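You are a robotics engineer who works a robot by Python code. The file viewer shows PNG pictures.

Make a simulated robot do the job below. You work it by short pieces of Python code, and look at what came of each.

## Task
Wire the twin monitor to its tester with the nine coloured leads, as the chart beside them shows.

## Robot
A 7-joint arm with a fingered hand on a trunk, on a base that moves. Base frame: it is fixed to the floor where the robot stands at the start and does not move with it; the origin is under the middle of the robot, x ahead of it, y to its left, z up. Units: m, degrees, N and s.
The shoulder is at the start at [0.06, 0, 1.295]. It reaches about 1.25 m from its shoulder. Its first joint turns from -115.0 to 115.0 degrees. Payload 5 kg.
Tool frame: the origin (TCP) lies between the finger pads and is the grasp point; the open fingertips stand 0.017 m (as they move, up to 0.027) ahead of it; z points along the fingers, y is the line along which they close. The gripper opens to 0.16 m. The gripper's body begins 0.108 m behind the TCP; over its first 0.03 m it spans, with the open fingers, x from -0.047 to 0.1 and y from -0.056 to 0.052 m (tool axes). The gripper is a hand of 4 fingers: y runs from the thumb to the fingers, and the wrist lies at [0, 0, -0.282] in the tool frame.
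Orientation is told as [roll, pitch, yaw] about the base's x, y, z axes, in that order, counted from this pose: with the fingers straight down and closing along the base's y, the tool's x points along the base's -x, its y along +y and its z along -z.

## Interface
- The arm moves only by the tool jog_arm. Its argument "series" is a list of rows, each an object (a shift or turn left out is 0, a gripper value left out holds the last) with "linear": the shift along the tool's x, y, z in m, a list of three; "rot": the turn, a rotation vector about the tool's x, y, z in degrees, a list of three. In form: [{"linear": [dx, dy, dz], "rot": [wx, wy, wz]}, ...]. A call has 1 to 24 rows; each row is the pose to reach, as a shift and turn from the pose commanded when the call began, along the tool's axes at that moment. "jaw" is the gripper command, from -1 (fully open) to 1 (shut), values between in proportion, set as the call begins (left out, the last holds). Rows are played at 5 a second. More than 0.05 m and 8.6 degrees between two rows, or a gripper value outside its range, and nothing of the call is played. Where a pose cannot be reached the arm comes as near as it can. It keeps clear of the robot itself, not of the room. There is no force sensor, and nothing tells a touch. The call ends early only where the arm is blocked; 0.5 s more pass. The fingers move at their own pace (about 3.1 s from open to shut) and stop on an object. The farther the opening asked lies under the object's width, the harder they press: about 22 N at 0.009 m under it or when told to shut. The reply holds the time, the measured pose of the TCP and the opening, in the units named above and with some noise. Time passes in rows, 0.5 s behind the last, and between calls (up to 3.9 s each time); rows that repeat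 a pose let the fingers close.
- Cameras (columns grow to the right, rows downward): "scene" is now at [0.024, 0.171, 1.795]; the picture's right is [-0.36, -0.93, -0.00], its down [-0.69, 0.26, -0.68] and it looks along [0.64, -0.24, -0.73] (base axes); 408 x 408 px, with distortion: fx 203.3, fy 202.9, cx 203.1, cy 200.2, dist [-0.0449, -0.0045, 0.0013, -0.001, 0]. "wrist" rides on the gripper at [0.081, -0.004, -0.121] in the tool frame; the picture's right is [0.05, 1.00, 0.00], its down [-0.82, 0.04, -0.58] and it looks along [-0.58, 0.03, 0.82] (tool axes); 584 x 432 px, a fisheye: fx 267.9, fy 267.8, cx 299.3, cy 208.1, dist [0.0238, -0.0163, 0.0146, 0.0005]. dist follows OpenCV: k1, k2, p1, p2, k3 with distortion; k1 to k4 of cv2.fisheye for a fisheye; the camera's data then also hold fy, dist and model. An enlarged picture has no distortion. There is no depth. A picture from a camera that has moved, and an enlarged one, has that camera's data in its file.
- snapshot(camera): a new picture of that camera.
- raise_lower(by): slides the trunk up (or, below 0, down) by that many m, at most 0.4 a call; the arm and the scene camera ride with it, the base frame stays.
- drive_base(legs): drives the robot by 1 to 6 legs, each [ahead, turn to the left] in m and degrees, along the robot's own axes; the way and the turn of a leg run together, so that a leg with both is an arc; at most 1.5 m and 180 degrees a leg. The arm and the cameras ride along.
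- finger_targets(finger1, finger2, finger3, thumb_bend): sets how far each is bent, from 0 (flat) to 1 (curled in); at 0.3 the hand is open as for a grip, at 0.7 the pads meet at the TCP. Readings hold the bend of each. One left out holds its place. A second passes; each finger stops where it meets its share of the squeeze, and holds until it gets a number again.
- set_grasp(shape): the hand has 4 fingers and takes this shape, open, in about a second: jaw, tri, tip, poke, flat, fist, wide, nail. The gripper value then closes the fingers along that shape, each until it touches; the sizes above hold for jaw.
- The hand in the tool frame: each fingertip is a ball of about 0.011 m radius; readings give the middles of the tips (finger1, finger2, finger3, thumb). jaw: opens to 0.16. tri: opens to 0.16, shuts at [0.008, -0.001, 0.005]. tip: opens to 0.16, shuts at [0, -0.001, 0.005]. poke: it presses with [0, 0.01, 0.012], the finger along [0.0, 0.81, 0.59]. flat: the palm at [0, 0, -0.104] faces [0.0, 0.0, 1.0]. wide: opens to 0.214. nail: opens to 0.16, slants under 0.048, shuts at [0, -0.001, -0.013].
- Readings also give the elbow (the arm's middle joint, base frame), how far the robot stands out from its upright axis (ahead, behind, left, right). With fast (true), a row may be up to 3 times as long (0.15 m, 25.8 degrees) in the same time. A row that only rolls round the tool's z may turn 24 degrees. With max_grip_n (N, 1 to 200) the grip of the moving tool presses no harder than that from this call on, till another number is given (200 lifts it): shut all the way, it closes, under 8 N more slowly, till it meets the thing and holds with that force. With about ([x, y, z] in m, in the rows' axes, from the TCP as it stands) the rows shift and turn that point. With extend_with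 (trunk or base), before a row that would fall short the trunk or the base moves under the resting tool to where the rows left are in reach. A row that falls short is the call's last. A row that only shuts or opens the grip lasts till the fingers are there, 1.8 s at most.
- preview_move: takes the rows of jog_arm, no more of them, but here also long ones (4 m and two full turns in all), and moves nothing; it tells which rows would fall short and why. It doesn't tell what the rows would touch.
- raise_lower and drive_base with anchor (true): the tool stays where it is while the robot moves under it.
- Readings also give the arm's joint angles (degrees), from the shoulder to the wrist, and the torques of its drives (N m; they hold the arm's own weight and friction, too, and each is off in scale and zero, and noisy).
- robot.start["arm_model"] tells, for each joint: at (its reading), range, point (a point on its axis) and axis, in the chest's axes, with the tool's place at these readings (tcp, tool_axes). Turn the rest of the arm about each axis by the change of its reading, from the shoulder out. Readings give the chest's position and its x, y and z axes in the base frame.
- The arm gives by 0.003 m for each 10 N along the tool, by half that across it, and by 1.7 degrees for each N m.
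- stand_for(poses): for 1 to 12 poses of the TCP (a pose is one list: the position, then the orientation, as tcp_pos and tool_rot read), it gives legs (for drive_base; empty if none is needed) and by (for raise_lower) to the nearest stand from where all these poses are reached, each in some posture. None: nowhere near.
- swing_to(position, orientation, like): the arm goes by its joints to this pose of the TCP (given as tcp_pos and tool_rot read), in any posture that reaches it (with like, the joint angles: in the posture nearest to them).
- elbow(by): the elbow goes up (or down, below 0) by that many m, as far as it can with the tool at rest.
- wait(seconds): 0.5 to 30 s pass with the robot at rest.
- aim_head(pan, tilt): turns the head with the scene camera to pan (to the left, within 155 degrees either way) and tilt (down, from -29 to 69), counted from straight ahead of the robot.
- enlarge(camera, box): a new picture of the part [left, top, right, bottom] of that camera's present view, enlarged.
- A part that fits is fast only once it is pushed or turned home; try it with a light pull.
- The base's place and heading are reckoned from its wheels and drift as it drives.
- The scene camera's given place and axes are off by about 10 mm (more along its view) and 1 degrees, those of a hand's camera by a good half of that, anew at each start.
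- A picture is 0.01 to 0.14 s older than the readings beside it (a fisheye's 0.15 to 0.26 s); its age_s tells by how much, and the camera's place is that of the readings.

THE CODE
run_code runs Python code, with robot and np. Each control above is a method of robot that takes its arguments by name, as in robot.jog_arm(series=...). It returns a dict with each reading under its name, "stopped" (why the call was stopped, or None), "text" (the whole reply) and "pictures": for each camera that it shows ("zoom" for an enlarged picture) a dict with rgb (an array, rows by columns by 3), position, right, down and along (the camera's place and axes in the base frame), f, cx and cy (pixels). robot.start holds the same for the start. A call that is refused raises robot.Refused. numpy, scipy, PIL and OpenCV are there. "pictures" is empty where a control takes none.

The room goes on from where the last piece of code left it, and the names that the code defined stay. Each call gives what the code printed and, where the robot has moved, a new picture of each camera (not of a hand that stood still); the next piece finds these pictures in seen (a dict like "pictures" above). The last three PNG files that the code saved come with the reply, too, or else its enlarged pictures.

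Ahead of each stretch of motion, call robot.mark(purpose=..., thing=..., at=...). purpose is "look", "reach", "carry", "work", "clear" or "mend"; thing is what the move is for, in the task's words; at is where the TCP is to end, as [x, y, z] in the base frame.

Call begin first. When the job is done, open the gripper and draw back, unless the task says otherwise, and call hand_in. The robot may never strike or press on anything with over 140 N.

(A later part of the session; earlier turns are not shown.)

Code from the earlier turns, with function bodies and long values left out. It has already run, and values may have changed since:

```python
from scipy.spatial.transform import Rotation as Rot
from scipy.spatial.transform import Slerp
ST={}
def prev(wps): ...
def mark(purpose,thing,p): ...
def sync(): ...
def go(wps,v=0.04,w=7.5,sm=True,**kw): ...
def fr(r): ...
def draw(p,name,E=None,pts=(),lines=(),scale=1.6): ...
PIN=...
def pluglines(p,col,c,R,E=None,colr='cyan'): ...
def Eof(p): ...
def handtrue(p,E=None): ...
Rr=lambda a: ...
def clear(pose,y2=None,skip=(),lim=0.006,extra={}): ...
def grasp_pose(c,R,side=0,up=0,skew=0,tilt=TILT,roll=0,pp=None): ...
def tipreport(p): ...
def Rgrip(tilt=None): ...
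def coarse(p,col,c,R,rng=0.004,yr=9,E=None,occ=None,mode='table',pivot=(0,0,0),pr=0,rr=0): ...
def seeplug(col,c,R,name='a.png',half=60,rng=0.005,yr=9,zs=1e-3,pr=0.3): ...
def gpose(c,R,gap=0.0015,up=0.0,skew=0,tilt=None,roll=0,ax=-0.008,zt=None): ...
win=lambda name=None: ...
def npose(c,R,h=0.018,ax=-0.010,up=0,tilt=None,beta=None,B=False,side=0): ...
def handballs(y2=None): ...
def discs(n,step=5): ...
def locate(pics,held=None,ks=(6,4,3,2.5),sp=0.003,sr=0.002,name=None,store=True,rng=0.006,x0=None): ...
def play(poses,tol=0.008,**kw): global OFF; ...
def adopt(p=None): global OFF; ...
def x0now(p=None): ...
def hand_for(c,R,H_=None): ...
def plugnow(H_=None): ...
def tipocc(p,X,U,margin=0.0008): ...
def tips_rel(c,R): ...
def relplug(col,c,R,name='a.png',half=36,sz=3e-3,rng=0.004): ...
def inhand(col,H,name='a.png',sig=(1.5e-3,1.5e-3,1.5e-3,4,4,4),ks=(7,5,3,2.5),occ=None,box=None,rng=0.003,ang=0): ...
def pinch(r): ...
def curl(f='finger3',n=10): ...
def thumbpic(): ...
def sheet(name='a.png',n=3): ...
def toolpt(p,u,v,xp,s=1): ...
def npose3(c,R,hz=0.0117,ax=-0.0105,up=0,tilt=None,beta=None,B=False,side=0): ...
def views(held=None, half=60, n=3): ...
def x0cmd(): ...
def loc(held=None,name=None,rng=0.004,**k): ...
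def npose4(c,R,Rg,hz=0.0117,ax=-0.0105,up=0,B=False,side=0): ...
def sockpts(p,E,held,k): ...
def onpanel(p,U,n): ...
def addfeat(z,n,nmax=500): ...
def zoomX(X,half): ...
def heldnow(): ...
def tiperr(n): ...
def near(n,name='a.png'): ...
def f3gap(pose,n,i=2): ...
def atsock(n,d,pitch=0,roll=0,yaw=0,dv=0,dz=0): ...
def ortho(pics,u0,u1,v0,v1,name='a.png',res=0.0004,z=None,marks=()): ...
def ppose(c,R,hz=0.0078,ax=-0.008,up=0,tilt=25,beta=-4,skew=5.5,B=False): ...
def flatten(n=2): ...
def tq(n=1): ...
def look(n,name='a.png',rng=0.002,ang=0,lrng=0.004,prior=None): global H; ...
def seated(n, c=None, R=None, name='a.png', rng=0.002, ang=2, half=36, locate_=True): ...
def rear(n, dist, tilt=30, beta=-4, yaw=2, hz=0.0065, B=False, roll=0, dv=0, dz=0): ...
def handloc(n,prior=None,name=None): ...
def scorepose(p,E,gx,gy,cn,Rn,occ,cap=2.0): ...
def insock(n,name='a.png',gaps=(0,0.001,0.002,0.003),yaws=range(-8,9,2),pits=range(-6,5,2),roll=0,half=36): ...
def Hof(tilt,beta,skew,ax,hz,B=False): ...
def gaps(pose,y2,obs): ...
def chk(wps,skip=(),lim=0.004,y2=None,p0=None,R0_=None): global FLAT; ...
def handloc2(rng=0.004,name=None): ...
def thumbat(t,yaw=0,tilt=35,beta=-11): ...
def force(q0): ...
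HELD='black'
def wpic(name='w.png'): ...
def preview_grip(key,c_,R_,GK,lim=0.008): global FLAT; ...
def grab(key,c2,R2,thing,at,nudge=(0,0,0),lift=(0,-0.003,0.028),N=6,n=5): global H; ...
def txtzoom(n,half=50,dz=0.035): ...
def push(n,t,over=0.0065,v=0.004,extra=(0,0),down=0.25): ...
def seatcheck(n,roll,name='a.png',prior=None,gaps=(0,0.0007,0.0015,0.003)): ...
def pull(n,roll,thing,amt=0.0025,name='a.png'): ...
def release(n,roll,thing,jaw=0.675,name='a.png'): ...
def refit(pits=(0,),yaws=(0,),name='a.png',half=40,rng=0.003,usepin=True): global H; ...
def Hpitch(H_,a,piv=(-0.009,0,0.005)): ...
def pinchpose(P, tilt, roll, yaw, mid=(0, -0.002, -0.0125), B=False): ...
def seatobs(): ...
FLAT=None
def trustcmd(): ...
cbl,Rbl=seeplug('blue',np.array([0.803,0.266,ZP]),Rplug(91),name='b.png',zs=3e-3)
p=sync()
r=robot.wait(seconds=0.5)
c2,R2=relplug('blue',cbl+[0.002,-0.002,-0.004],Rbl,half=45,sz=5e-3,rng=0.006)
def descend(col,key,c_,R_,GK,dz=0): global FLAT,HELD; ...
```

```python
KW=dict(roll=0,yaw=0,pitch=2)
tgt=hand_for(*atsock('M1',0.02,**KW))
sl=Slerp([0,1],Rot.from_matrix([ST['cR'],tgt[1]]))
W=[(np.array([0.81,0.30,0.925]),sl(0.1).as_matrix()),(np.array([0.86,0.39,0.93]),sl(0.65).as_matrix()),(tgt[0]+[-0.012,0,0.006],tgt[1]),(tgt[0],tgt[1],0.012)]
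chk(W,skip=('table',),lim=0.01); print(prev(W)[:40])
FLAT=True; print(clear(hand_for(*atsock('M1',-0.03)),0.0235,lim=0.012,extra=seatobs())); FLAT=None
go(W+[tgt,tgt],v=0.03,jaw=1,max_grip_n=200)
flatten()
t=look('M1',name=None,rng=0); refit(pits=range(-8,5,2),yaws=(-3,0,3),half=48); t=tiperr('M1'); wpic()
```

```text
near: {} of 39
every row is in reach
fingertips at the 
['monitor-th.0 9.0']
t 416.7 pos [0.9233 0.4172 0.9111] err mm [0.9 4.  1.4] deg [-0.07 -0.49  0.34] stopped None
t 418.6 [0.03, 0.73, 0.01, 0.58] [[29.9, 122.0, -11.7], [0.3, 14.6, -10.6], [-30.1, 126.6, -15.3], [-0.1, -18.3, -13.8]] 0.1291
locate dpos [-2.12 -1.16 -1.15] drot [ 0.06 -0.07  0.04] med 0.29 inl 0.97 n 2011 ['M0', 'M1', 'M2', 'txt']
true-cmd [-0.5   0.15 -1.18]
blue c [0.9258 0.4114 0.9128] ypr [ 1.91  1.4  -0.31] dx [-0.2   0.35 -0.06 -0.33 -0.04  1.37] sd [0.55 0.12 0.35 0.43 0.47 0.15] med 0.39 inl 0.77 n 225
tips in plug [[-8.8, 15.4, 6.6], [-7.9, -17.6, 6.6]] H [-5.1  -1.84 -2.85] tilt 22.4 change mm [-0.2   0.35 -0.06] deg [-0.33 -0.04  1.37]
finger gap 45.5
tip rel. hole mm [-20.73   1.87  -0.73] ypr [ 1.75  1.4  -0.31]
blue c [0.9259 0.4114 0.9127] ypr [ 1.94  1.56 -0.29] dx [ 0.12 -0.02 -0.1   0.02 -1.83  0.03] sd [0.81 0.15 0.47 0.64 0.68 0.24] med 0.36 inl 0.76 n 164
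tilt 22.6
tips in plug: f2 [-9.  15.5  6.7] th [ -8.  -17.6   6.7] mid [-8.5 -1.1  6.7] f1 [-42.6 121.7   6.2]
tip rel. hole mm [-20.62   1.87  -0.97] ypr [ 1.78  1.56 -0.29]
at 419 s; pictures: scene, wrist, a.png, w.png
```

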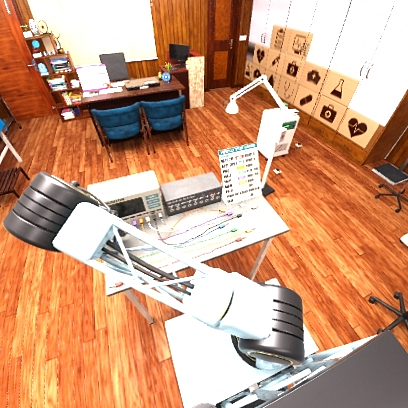

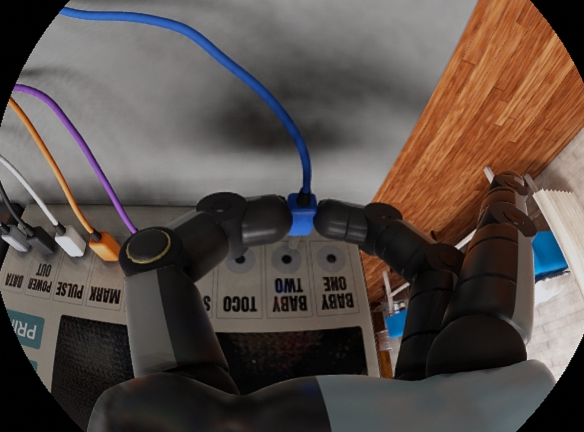

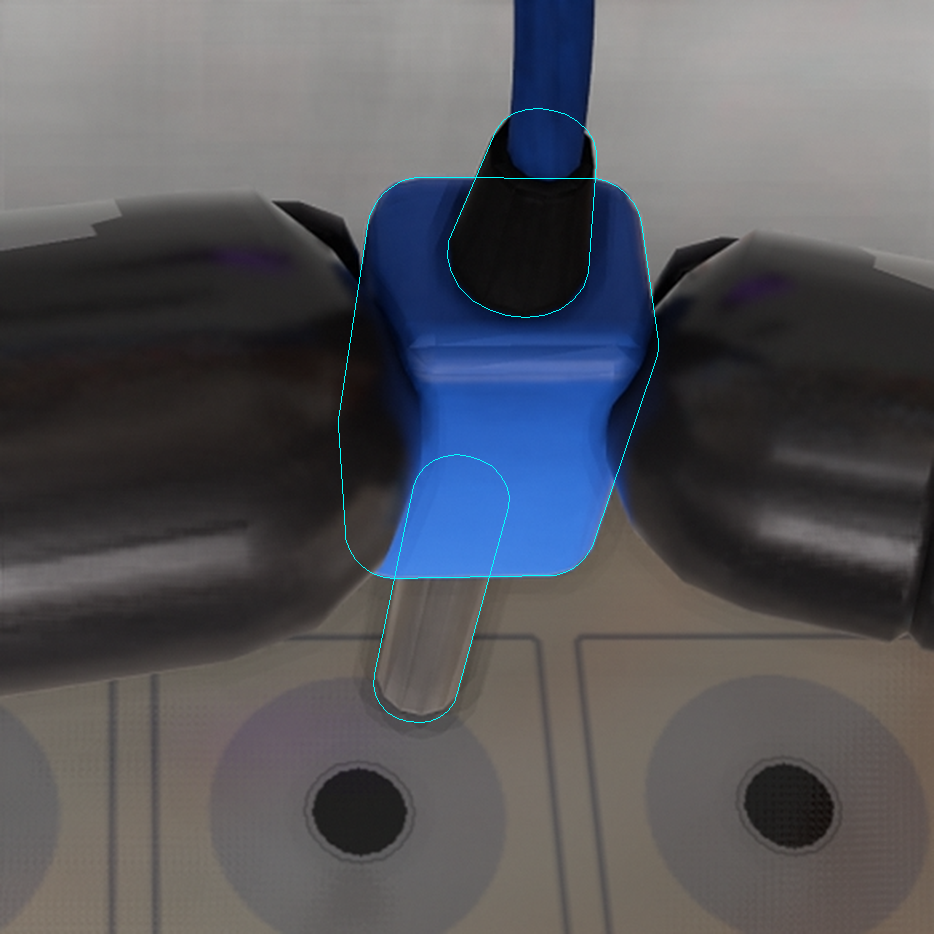

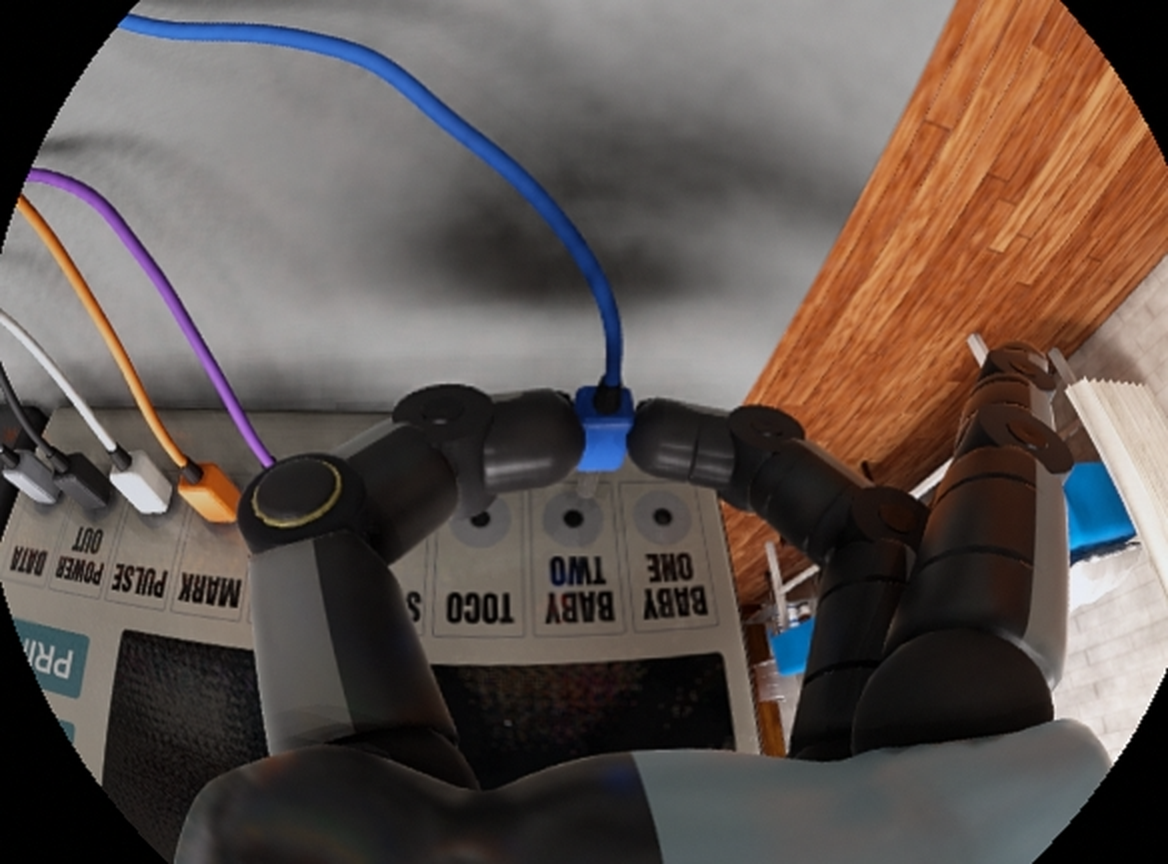

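```python
addfeat(txtzoom('M2',35,0.04),'M2',nmax=350)
adopt()
KW=dict(roll=5,yaw=0,pitch=0.3)
home=hand_for(*atsock('M1',-0.03,**KW)); FLAT=True; print(clear(home,0.0235,lim=0.012,extra=seatobs())); FLAT=None
tgt=hand_for(*atsock('M1',0.002,**KW))
mark('work','blue lead into BABY TWO socket of the monitor',home[0])
go([tgt,tgt,tgt],v=0.012,sm=False)
t=look('M1',rng=0,name=None); refit(rng=0.0005,name=None,half=48); t=tiperr('M1')
def showtip(n,name='a.png'):
    z=ST['z']; draw(z,name,E=Eof(z),lines=pluglines(z,HELD,*plugnow(),E=Eof(z)),pts=[(discs(n)[-1][0],'red')])
showtip('M1')
```

```text
features 350
['monitor-f3.2 6.8']
t 419.9 pos [0.9406 0.4128 0.9078] err mm [-0.  -0.6 -0.8] deg [-0.27  0.32 -0.29] stopped None
locate dpos [-1.86 -1.02 -0.79] drot [ 0.08 -0.03  0.  ] med 0.23 inl 0.97 n 1873 ['M0', 'M1', 'M2', 'M5', 'M6', 'txt']
true-cmd [ 0.18 -0.47 -0.5 ]
blue c [0.9445 0.4105 0.9122] ypr [-0.23  0.15  4.75] dx [-0.18  0.01  0.05 -0.05 -0.45 -0.07] sd [0.54 0.1  0.34 0.44 0.48 0.15] med 0.47 inl 0.75 n 227
tips in plug [[-8.8, 15.4, 6.7], [-7.8, -17.6, 6.7]] H [-5.02 -1.85 -2.82] tilt 22.1 change mm [-0.18  0.01  0.05] deg [-0.05 -0.45 -0.07]
finger gap 22.6
tip rel. hole mm [-1.99 -0.77 -0.34] ypr [-0.4   0.15  4.75]
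blue c [0.9448 0.4105 0.912 ] ypr [-0.27 -0.    4.77] dx [ 0.29  0.01 -0.74  0.02 -0.15 -0.03] sd [0.77 0.14 0.5  0.69 0.71 0.21] med 0.40 inl 0.79 n 167
tilt 22.0
tips in plug: f2 [-9.  15.4  7. ] th [ -8.  -17.6   6.9] mid [-8.5 -1.1  6.9] f1 [-42.8 121.6   6.9]
tip rel. hole mm [-1.69 -0.78 -0.46] ypr [-0.44 -0.    4.77]
at 420 s; pictures: scene, wrist, a.png
```

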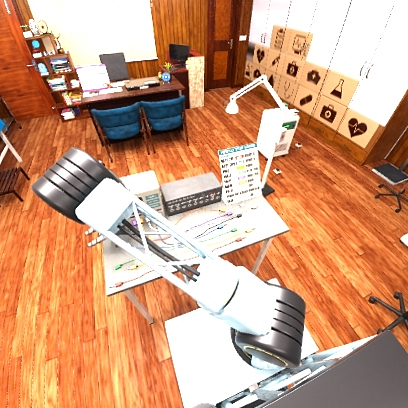

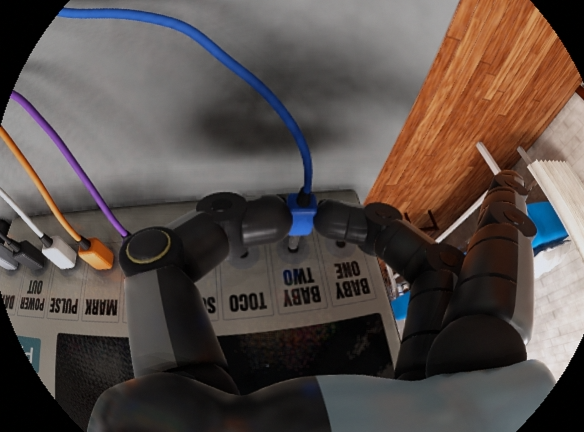

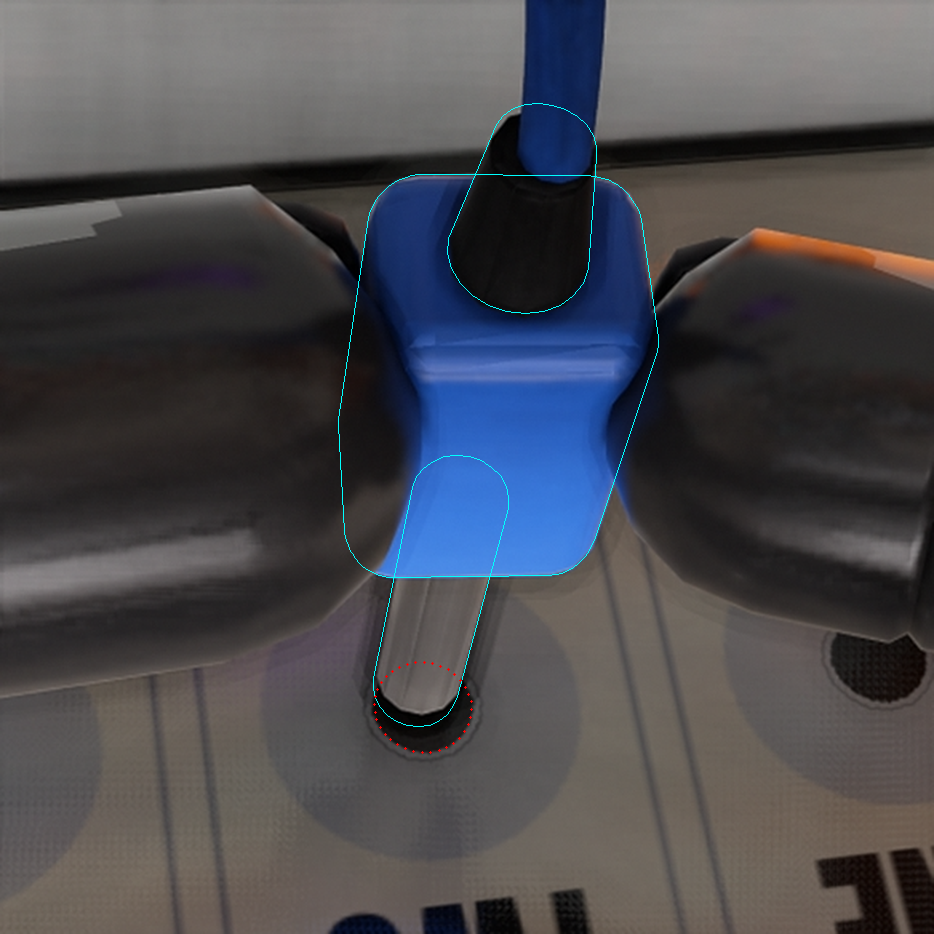

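```python
push('M1',t,over=0.007,v=0.005,down=0.12); fr(ST['r'])
c1,R1=seatcheck('M1',5,prior=ST['h0']-[0.001,0,0],gaps=(0,0.001,0.002,0.004,0.007))
```

```text
t 422.1 pos [0.9739 0.4134 0.9087] err mm [-5.4 -0.8  0.8] deg [-0.24  0.33 -0.43] stopped None
dtorque [ 0.93  1.55 -3.79 -3.65  0.24  1.55  0.02] F ~ 5.5 / -6.0 N
t 422.1 [0.03, 0.73, 0.0, 0.57] [[29.9, 122.0, -11.7], [0.0, 14.5, -13.6], [-30.1, 126.6, -15.3], [-0.1, -18.3, -13.8]] 0.1294
locate dpos [-2.83 -1.16  0.13] drot [ 0.1  -0.03  0.02] med 0.27 inl 0.98 n 1534 ['M1', 'M4', 'M5', 'M6', 'txt']
true-cmd [-6.16 -0.82  2.  ]
tips in plug: f2 [-9.1 14.2 12.4] th [ -7.5 -18.1   6.8] mid [-8.3 -1.9  9.6] f1 [-41.  121.   18.5]
hand vs prior [ 1.66 -0.33  1.36]
blue c [0.9664 0.4112 0.9117] ypr [-0.34 -1.83  5.07] dx [-3.07 -0.12  0.55  0.09  2.21  0.31] sd [0.31 0.14 0.1  0.37 0.39 0.26] med 0.23 inl 0.93 n 187
M1 front face gap 10.10 lat 0.05 -0.27 ypr [-0.5 -1.8  5.1]
tips in plug: f2 [ 1.3 15.1 11.8] th [  2.9 -17.5   9. ] mid [ 2.1 -1.2 10.4] f1 [-31.4 121.8   9.5]
at 422 s; pictures: scene, wrist, a.png
```

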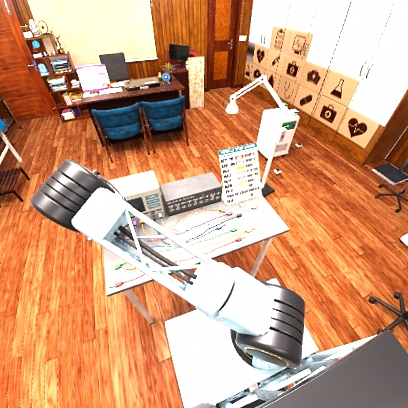

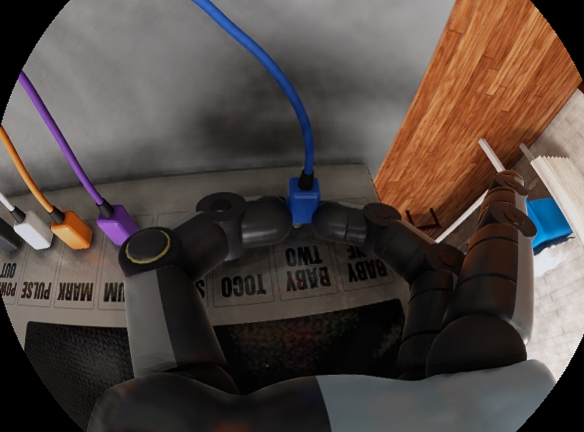

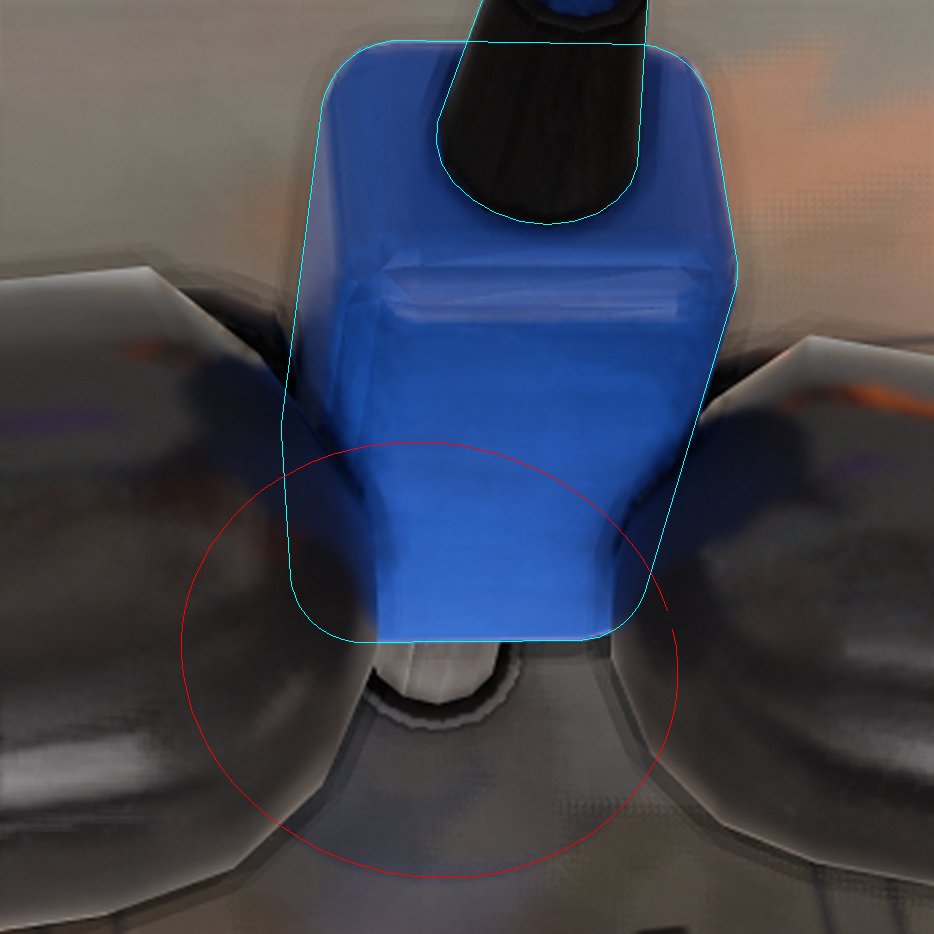

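```python
hp,hR=handtrue(ST['pic'])
mark('mend','blue lead, grip anew to press it home',hp+[-0.017,0,-0.009])
pn=hp+[-0.001,0.0002,-0.0005]
go([(pn,ST['cR'])]*3,sm=False,jaw=0.675); fr(ST['r'])
handloc('M1'); c1,R1=insock('M1',gaps=(0.008,0.009,0.010,0.011),yaws=range(-2,3,1),pits=range(-3,2,1),roll=5,half=42,name='b.png'); tips_rel(c1,R1)
adopt()
P=c1+R1@np.array([-0.0155,-0.0015,0.001]); g=pinchpose(P,27,5,0.0)
go([(g[0]+[0.002,0,0.004],g[1],0.009),g,g,g],sm=False)
handloc('M1'); c1,R1=insock('M1',gaps=(0.009,0.010,0.011),yaws=range(-2,3,1),pits=range(-3,2,1),roll=5,half=42); tips_rel(c1,R1)
```

```text
t 423.2 pos [0.973  0.4122 0.9077] err mm [ 0.8 -1.4 -1.7] deg [-0.17  0.35 -0.3 ] stopped None
t 423.2 [0.04, 0.7, 0.01, 0.53] [[30.8, 121.1, -11.0], [0.1, 21.2, -12.1], [-30.1, 126.6, -15.3], [0.0, -26.0, -13.6]] 0.0211
locate dpos [-2.16  0.12  0.72] drot [ 0.   -0.06 -0.02] med 0.27 inl 0.97 n 1557 ['M1', 'M4', 'M5', 'M6', 'txt']
true-cmd [ 0.8  -0.35  0.08]
tips in plug: f2 [-9.2 20.9 11.8] th [ -7.4 -25.8   4.8] mid [-8.3 -2.4  8.3] f1 [-41.9 120.   16.9]
blue c [0.9663 0.4109 0.9119] ypr [ 0.16 -1.33  4.86] dx [-1.16 -0.13  0.24 -0.14  0.67 -0.07] sd [0.28 0.07 0.1  0.39 0.37 0.15] med 0.35 inl 0.97 n 292
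M1 front face gap 10.16 lat -0.15 -0.26 ypr [-0.  -1.3  4.9]
tips in plug: f2 [ 1.3 22.  10.5] th [  2.9 -25.1   7.5] mid [ 2.1 -1.5  9. ] f1 [-31.4 121.3   7.9]
t 424.4 pos [0.9538 0.4131 0.9026] err mm [-2.6  0.9  1.1] deg [ 0.19  0.02 -0.04] stopped None
locate dpos [-0.61 -1.57 -0.72] drot [ 0.03 -0.04  0.07] med 0.29 inl 0.97 n 2244 ['M0', 'M1', 'M2', 'M5', 'M6', 'M7', 'M8', 'txt']
true-cmd [-1.14 -0.58 -0.35]
tips in plug: f2 [-26.5  23.8   1.4] th [-27.4 -26.3  -1.6] mid [-26.9  -1.3  -0.1] f1 [-54.6 124.8   0.1]
blue c [0.9665 0.4109 0.9119] ypr [ 0.2  -1.02  4.63] dx [ 0.   -0.1   0.05 -0.37 -0.02  0.04] sd [0.36 0.07 0.09 0.33 0.28 0.13] med 0.20 inl 0.98 n 249
M1 front face gap 10.00 lat -0.11 -0.32 ypr [ 0.  -1.   4.6]
tips in plug: f2 [-16.4  24.    0.3] th [-17.4 -26.2   1.3] mid [-16.9  -1.1   0.8] f1 [-44.5 124.7  -8.6]
at 424 s; pictures: scene, wrist, b.png, a.png
```

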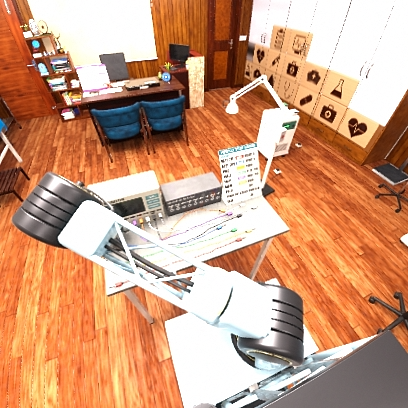

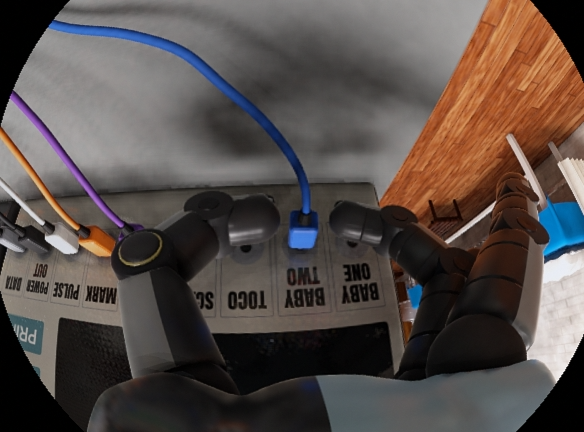

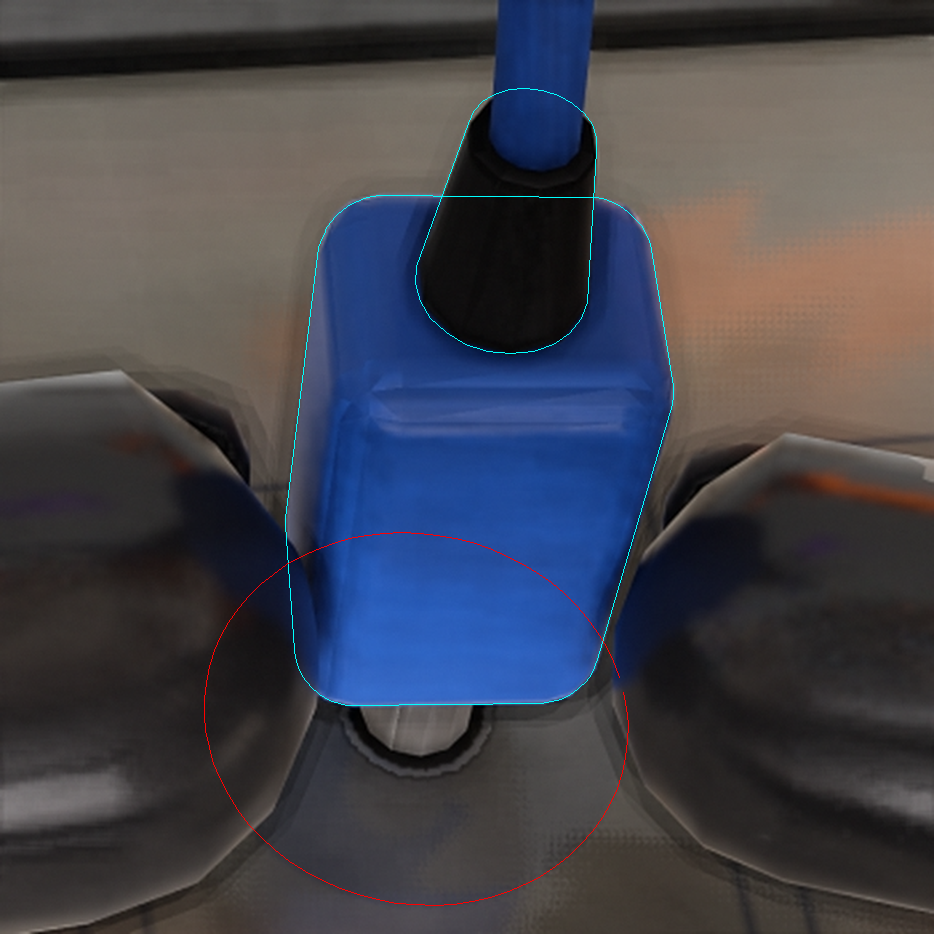

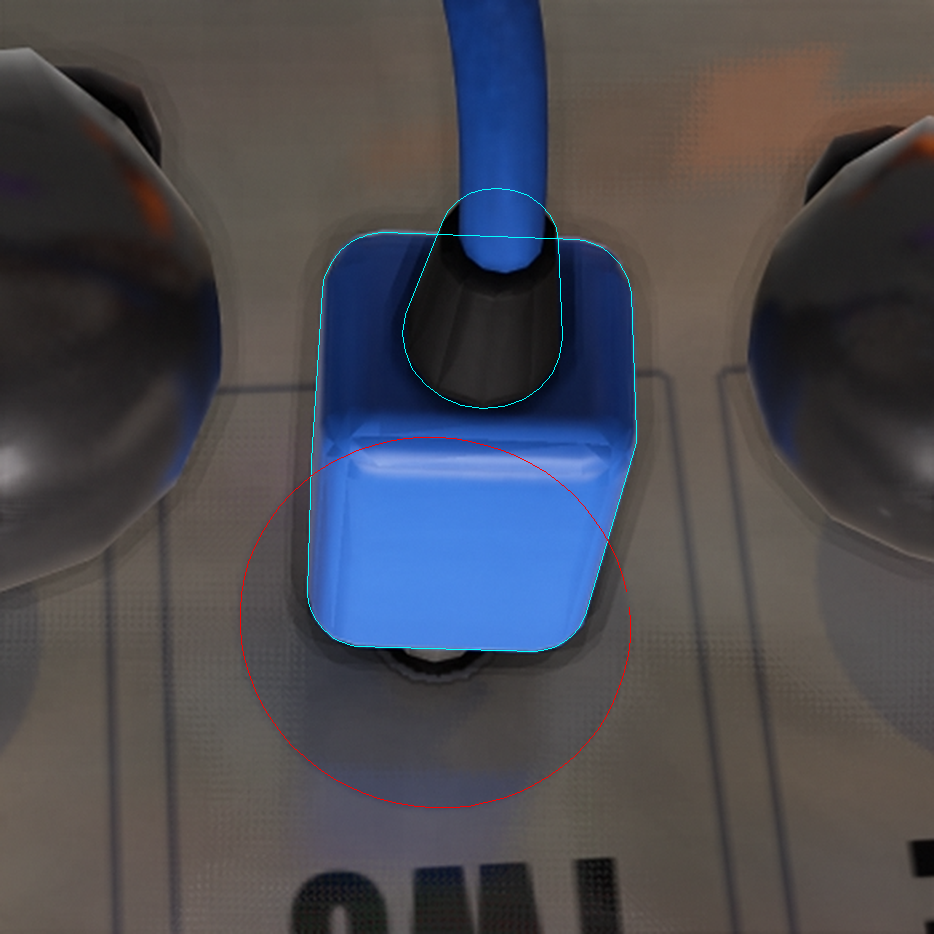

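```python
h0=handtrue(ST['pic'])[0]
p0=ST['cp']+[0.001,0.0002,0.0002]
go([(p0,ST['cR'])]*3,sm=False,jaw=1,max_grip_n=200); fr(ST['r'])
ST['q0']=q0=tq()
mark('work','blue lead into BABY TWO socket of the monitor',p0+[0.01,0,0])
pp=p0+[0.010+0.006,0,-0.0006]
go([(pp,ST['cR'],0.004),(pp,ST['cR']),(pp,ST['cR'])],sm=False,tol=0.02); force(q0); fr(ST['r'])
c1,R1=seatcheck('M1',5,prior=h0+[0.009,0,0],gaps=(0,0.001,0.002,0.004,0.007))
```

```text
t 425.5 pos [0.9579 0.4124 0.9013] err mm [ 0.4 -0.  -0.3] deg [0.14 0.04 0.11] stopped None
t 425.5 [0.02, 0.73, 0.02, 0.57] [[29.4, 123.9, -14.0], [-0.1, 14.6, -11.5], [-30.5, 124.0, -14.2], [-0.1, -20.9, -15.2]] 0.0124
t 427.1 pos [0.9666 0.4127 0.9011] err mm [-6.9  0.3  0.1] deg [0.25 0.09 0.03] stopped None
dtorque [ 3.66 -3.39 -4.54 -4.68  0.38  2.26  0.  ] F ~ 7.1 / -8.7 N
t 427.1 [0.27, 0.73, 0.24, 0.57] [[30.0, 94.4, 5.5], [0.4, 14.2, -12.7], [-30.3, 97.2, 3.6], [0.1, -18.5, -15.3]] 0.0112
locate dpos [-0.93  0.77  0.56] drot [ 0.02 -0.    0.06] med 0.30 inl 0.96 n 1370 ['M0', 'M1', 'M2', 'txt']
true-cmd [-5.75  1.19 -0.2 ]
tips in plug: f2 [-14.8  15.7   0.8] th [-15.8 -17.1   0.2] mid [-15.3  -0.7   0.5] f1 [-32.9  98.3 -21.3]
hand vs prior [ 3.38  1.97 -0.25]
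blue c [0.9756 0.4112 0.9128] ypr [-0.27  0.48  3.22] dx [ 1.16 -0.02  0.2  -1.77 -1.55 -0.33] sd [0.59 0.12 0.09 0.39 0.37 0.36] med 0.13 inl 1.00 n 138
M1 front face gap 0.84 lat 0.08 0.29 ypr [-0.4  0.5  3.2]
tips in plug: f2 [-14.1  15.4  -0.6] th [-14.8 -17.4   0.7] mid [-14.5  -1.    0. ] f1 [-32.6  96.5 -27.5]
at 427 s; pictures: scene, wrist, a.png
```

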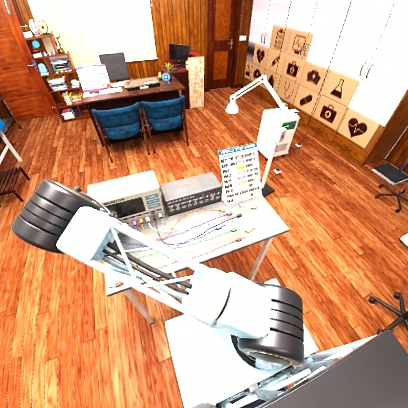

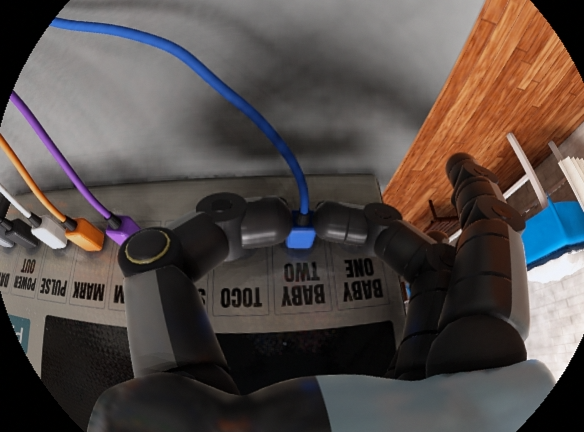

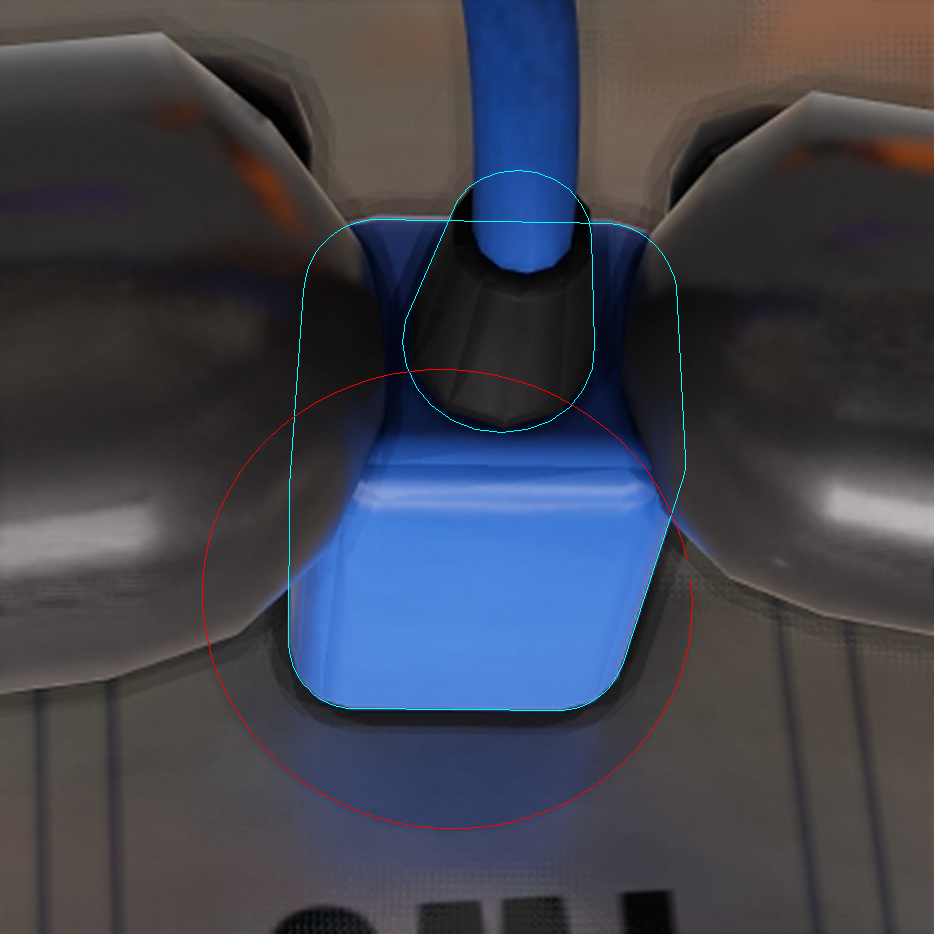

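```python
h0=handtrue(ST['pic'])[0]
pp=ST['cp']+[0.0022,-0.0003,-0.0003]
go([(pp,ST['cR'])]*3,sm=False,tol=0.02); force(q0); fr(ST['r'])
c1,R1=seatcheck('M1',3,prior=h0,gaps=(0,0.001))
```

```text
t 427.9 pos [0.9669 0.4127 0.9009] err mm [-8.8  0.7  0.2] deg [0.25 0.08 0.05] stopped None
dtorque [ 5.18 -4.2  -5.74 -6.66  0.49  3.13 -0.06] F ~ 10.1 / -12.0 N
t 427.9 [0.27, 0.73, 0.24, 0.57] [[30.0, 94.4, 5.5], [0.4, 14.2, -12.7], [-30.3, 97.2, 3.6], [0.1, -18.5, -15.3]] 0.0113
locate dpos [-1.    0.77  0.55] drot [ 0.04 -0.02  0.06] med 0.29 inl 0.96 n 1364 ['M0', 'M1', 'M2', 'txt']
true-cmd [-7.69  1.53 -0.07]
tips in plug: f2 [-14.6  15.7   0.6] th [-15.5 -17.1   0.1] mid [-15.   -0.7   0.4] f1 [-32.6  98.3 -21.5]
hand vs prior [ 0.27  0.04 -0.17]
blue c [0.9758 0.4112 0.9128] ypr [-0.29  0.37  3.47] dx [ 0.38 -0.01  0.13  0.47 -0.66 -0.42] sd [0.58 0.12 0.1  0.39 0.36 0.36] med 0.13 inl 1.00 n 138
M1 front face gap 0.62 lat 0.10 0.22 ypr [-0.5  0.4  3.5]
tips in plug: f2 [-14.1  15.4  -0.7] th [-14.8 -17.4   0.7] mid [-14.4  -1.    0. ] f1 [-32.6  96.4 -27.9]
at 428 s; pictures: scene, wrist, a.png
```

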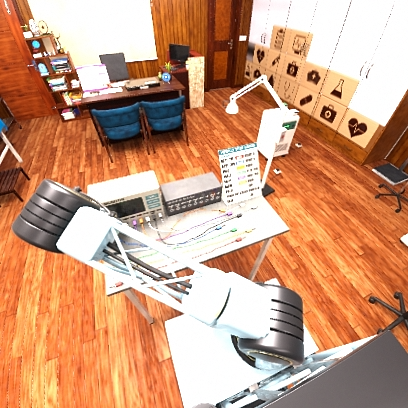

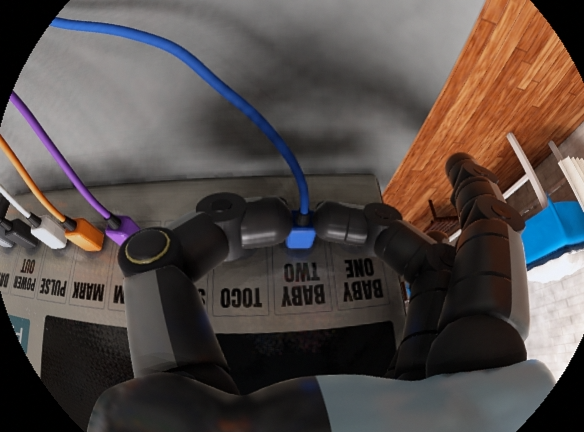

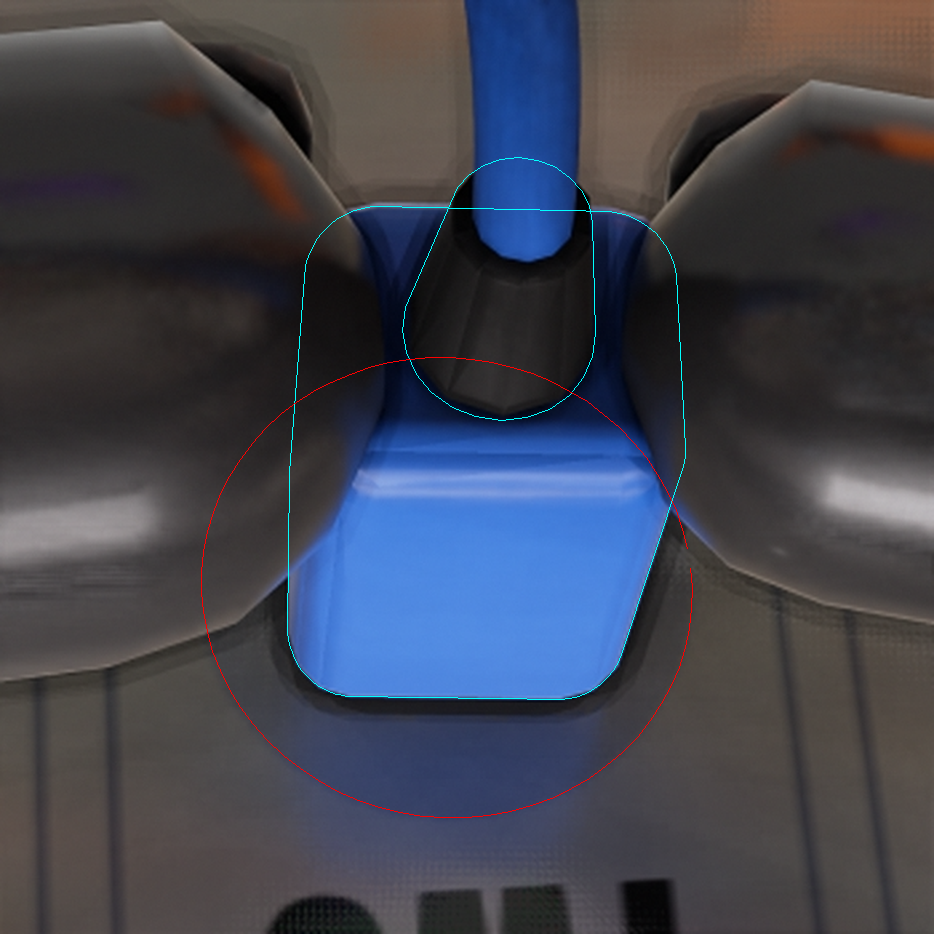

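```python
h0=handtrue(ST['pic'])[0]
pp=ST['cp']+[0.0028,0,-0.0002]
go([(pp,ST['cR'])]*3,sm=False,tol=0.02); force(q0)
c1,R1=seatcheck('M1',3,prior=h0,gaps=(0,0.001),name='b.png')
c1,R1=pull('M1',3,'blue lead, monitor end',amt=0.003)
```

```text
t 428.6 pos [0.9687 0.4136 0.9007] err mm [-9.7  1.5  0.1] deg [0.22 0.06 0.1 ] stopped None
dtorque [ 6.33 -5.06 -8.21 -9.52  0.56  4.32 -0.01] F ~ 14.4 / -16.6 N
locate dpos [-1.79 -0.09  0.49] drot [ 0.05 -0.03  0.09] med 0.25 inl 0.97 n 1647 ['M0', 'M1', 'M2', 'M5', 'M6', 'txt']
true-cmd [-9.46  1.6  -0.15]
tips in plug: f2 [-13.6  15.8   0.3] th [-14.5 -17.   -0.2] mid [-14.   -0.6   0.1] f1 [-31.7  98.4 -21.8]
hand vs prior [ 1.02  0.07 -0.28]
blue c [0.976  0.4112 0.9127] ypr [-0.28  0.23  3.46] dx [ 0.51 -0.04  0.11  0.46 -0.79 -0.4 ] sd [0.61 0.12 0.1  0.39 0.38 0.37] med 0.19 inl 1.00 n 137
M1 front face gap 0.49 lat 0.07 0.17 ypr [-0.4  0.2  3.5]
tips in plug: f2 [-13.2  15.5  -0.9] th [-13.8 -17.3   0.6] mid [-13.5  -0.9  -0.2] f1 [-31.9  96.4 -28. ]
t 429.8 pos [0.9682 0.4134 0.9028] err mm [2.2 0.5 2.3] deg [ 0.23 -0.02  0.09] stopped None
dtorque [-2.24  1.03  2.64  1.74 -0.2  -1.07  0.01] F ~ -2.6 / 4.1 N
locate dpos [-2.63 -0.63 -1.17] drot [-0.   -0.03  0.03] med 0.26 inl 0.97 n 1663 ['M0', 'M1', 'M2', 'M5', 'M6', 'txt']
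true-cmd [ 1.7  -0.13  0.34]
tips in plug: f2 [-14.9  14.9   0.7] th [-15.8 -17.9   0.2] mid [-15.3  -1.5   0.5] f1 [-32.9  97.5 -21.5]
hand vs prior [-1.3  -0.92  0.42]
blue c [0.9762 0.4109 0.9123] ypr [ 0.11 -1.17  3.28] dx [-0.28 -0.16  0.44  0.28 -0.18 -0.05] sd [0.59 0.13 0.12 0.37 0.38 0.4 ] med 0.12 inl 1.00 n 138
M1 front face gap 0.29 lat -0.17 0.12 ypr [-0.1 -1.2  3.3]
tips in plug: f2 [-14.6  15.1   0.4] th [-15.5 -17.7   1.7] mid [-15.   -1.3   1. ] f1 [-33.1  96.3 -26.2]
at 430 s; pictures: scene, wrist, b.png, a.png
```

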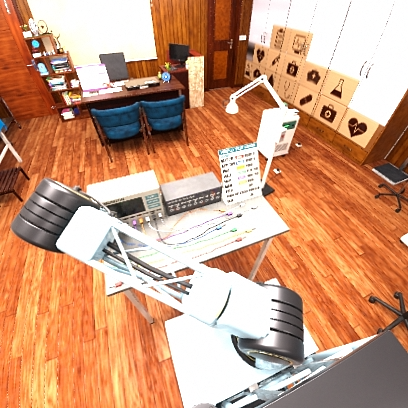

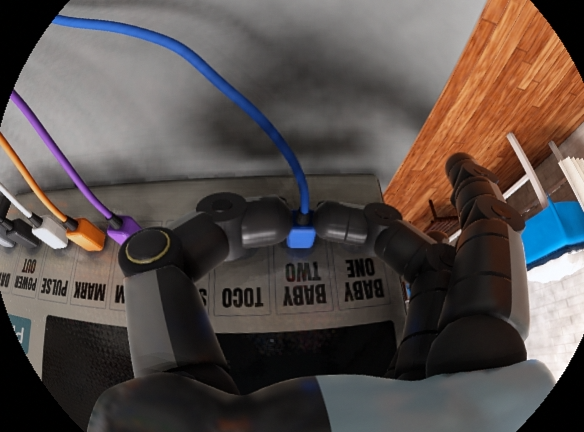

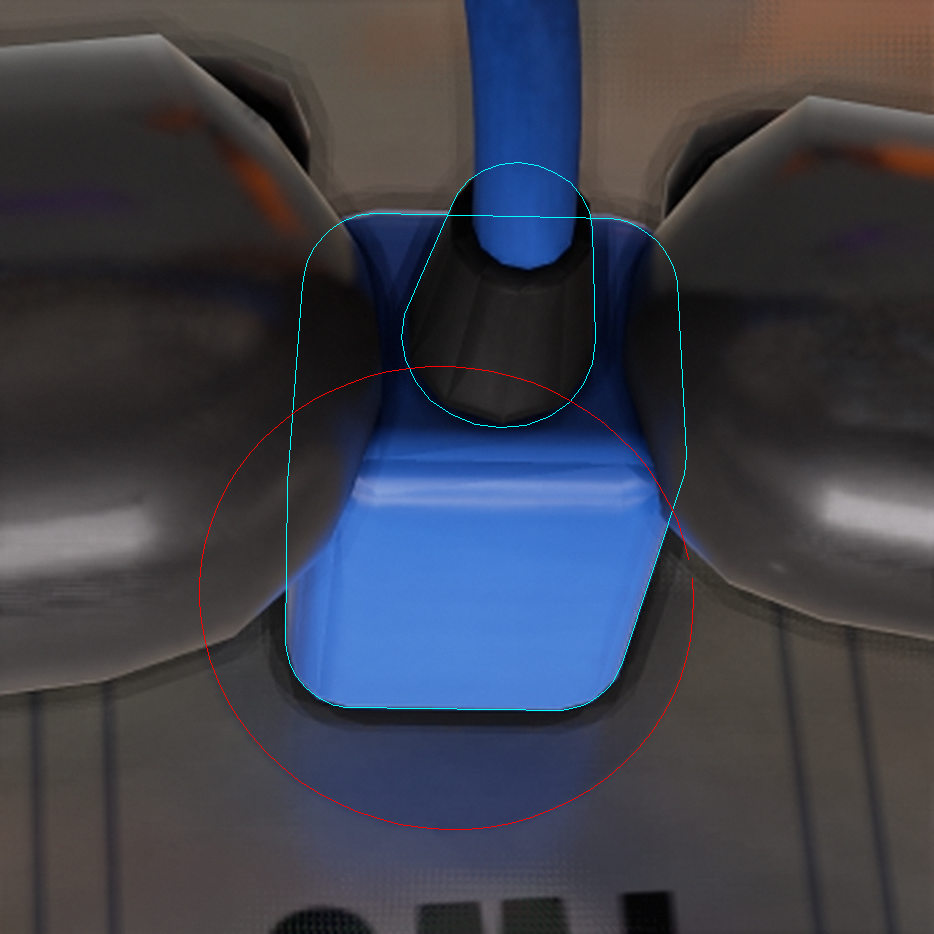

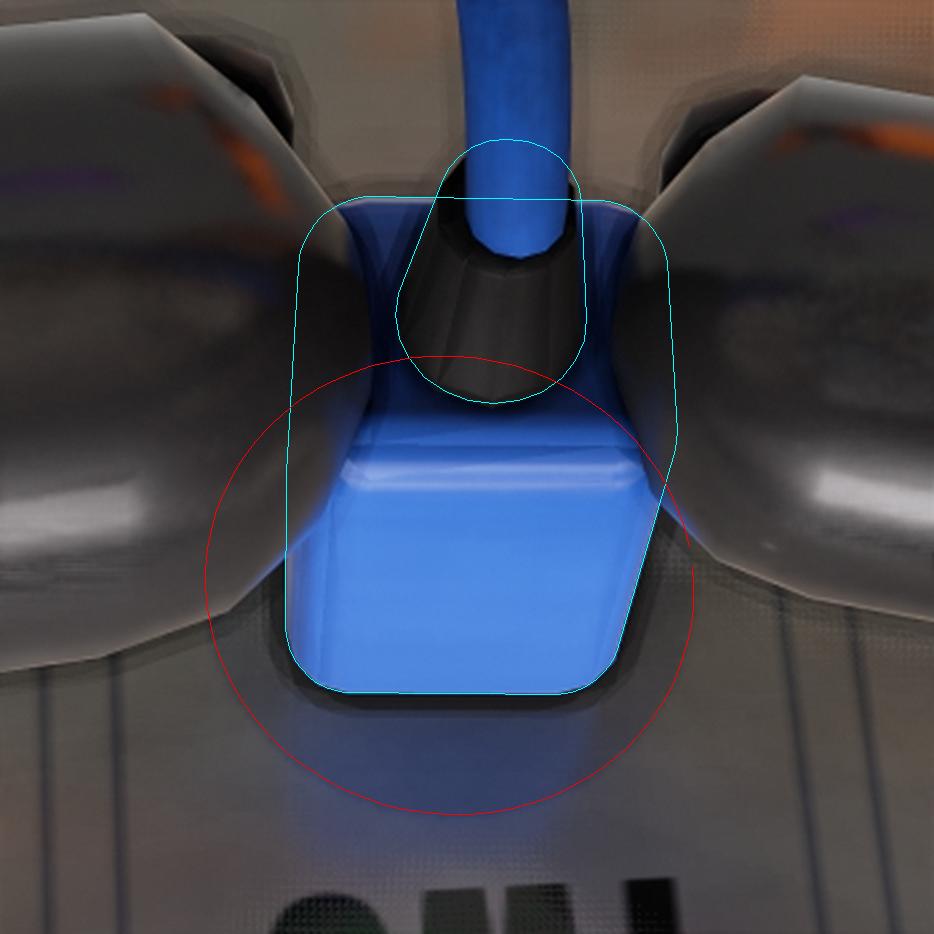

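```python
c1,R1=release('M1',3,'blue lead, monitor end')
```

```text
t 431.2 pos [0.9653 0.4125 0.9021] err mm [-1.9 -0.4  1.2] deg [0.19 0.03 0.17] stopped None
t 431.2 [0.08, 0.69, 0.06, 0.53] [[30.8, 116.0, -7.7], [0.1, 23.8, -12.3], [-29.7, 119.6, -9.7], [-0.5, -27.8, -14.6]] 0.0257
locate dpos [-1.5   0.5  -0.21] drot [0.05 0.   0.04] med 0.28 inl 0.95 n 1456 ['M0', 'M1', 'M2', 'txt']
true-cmd [-1.35  0.14  0.11]
tips in plug: f2 [-16.3  24.7   1.7] th [-16.8 -26.9  -0.7] mid [-16.5  -1.1   0.5] f1 [-41.6 118.2  -7.8]
hand vs prior [-1.86  0.26  0.26]
blue c [0.9762 0.411  0.9123] ypr [ 0.14 -0.51  3.12] dx [-0.28 -0.07  0.17  0.12 -0.51  0.  ] sd [0.28 0.04 0.07 0.27 0.22 0.11] med 0.18 inl 0.96 n 294
M1 front face gap 0.28 lat -0.07 0.03 ypr [-0.  -0.5  3.1]
tips in plug: f2 [-16.   24.9   0.6] th [-16.5 -26.8   1. ] mid [-16.2  -1.    0.8] f1 [-41.5 117.7 -13.8]
at 431 s; pictures: scene, wrist, a.png
```

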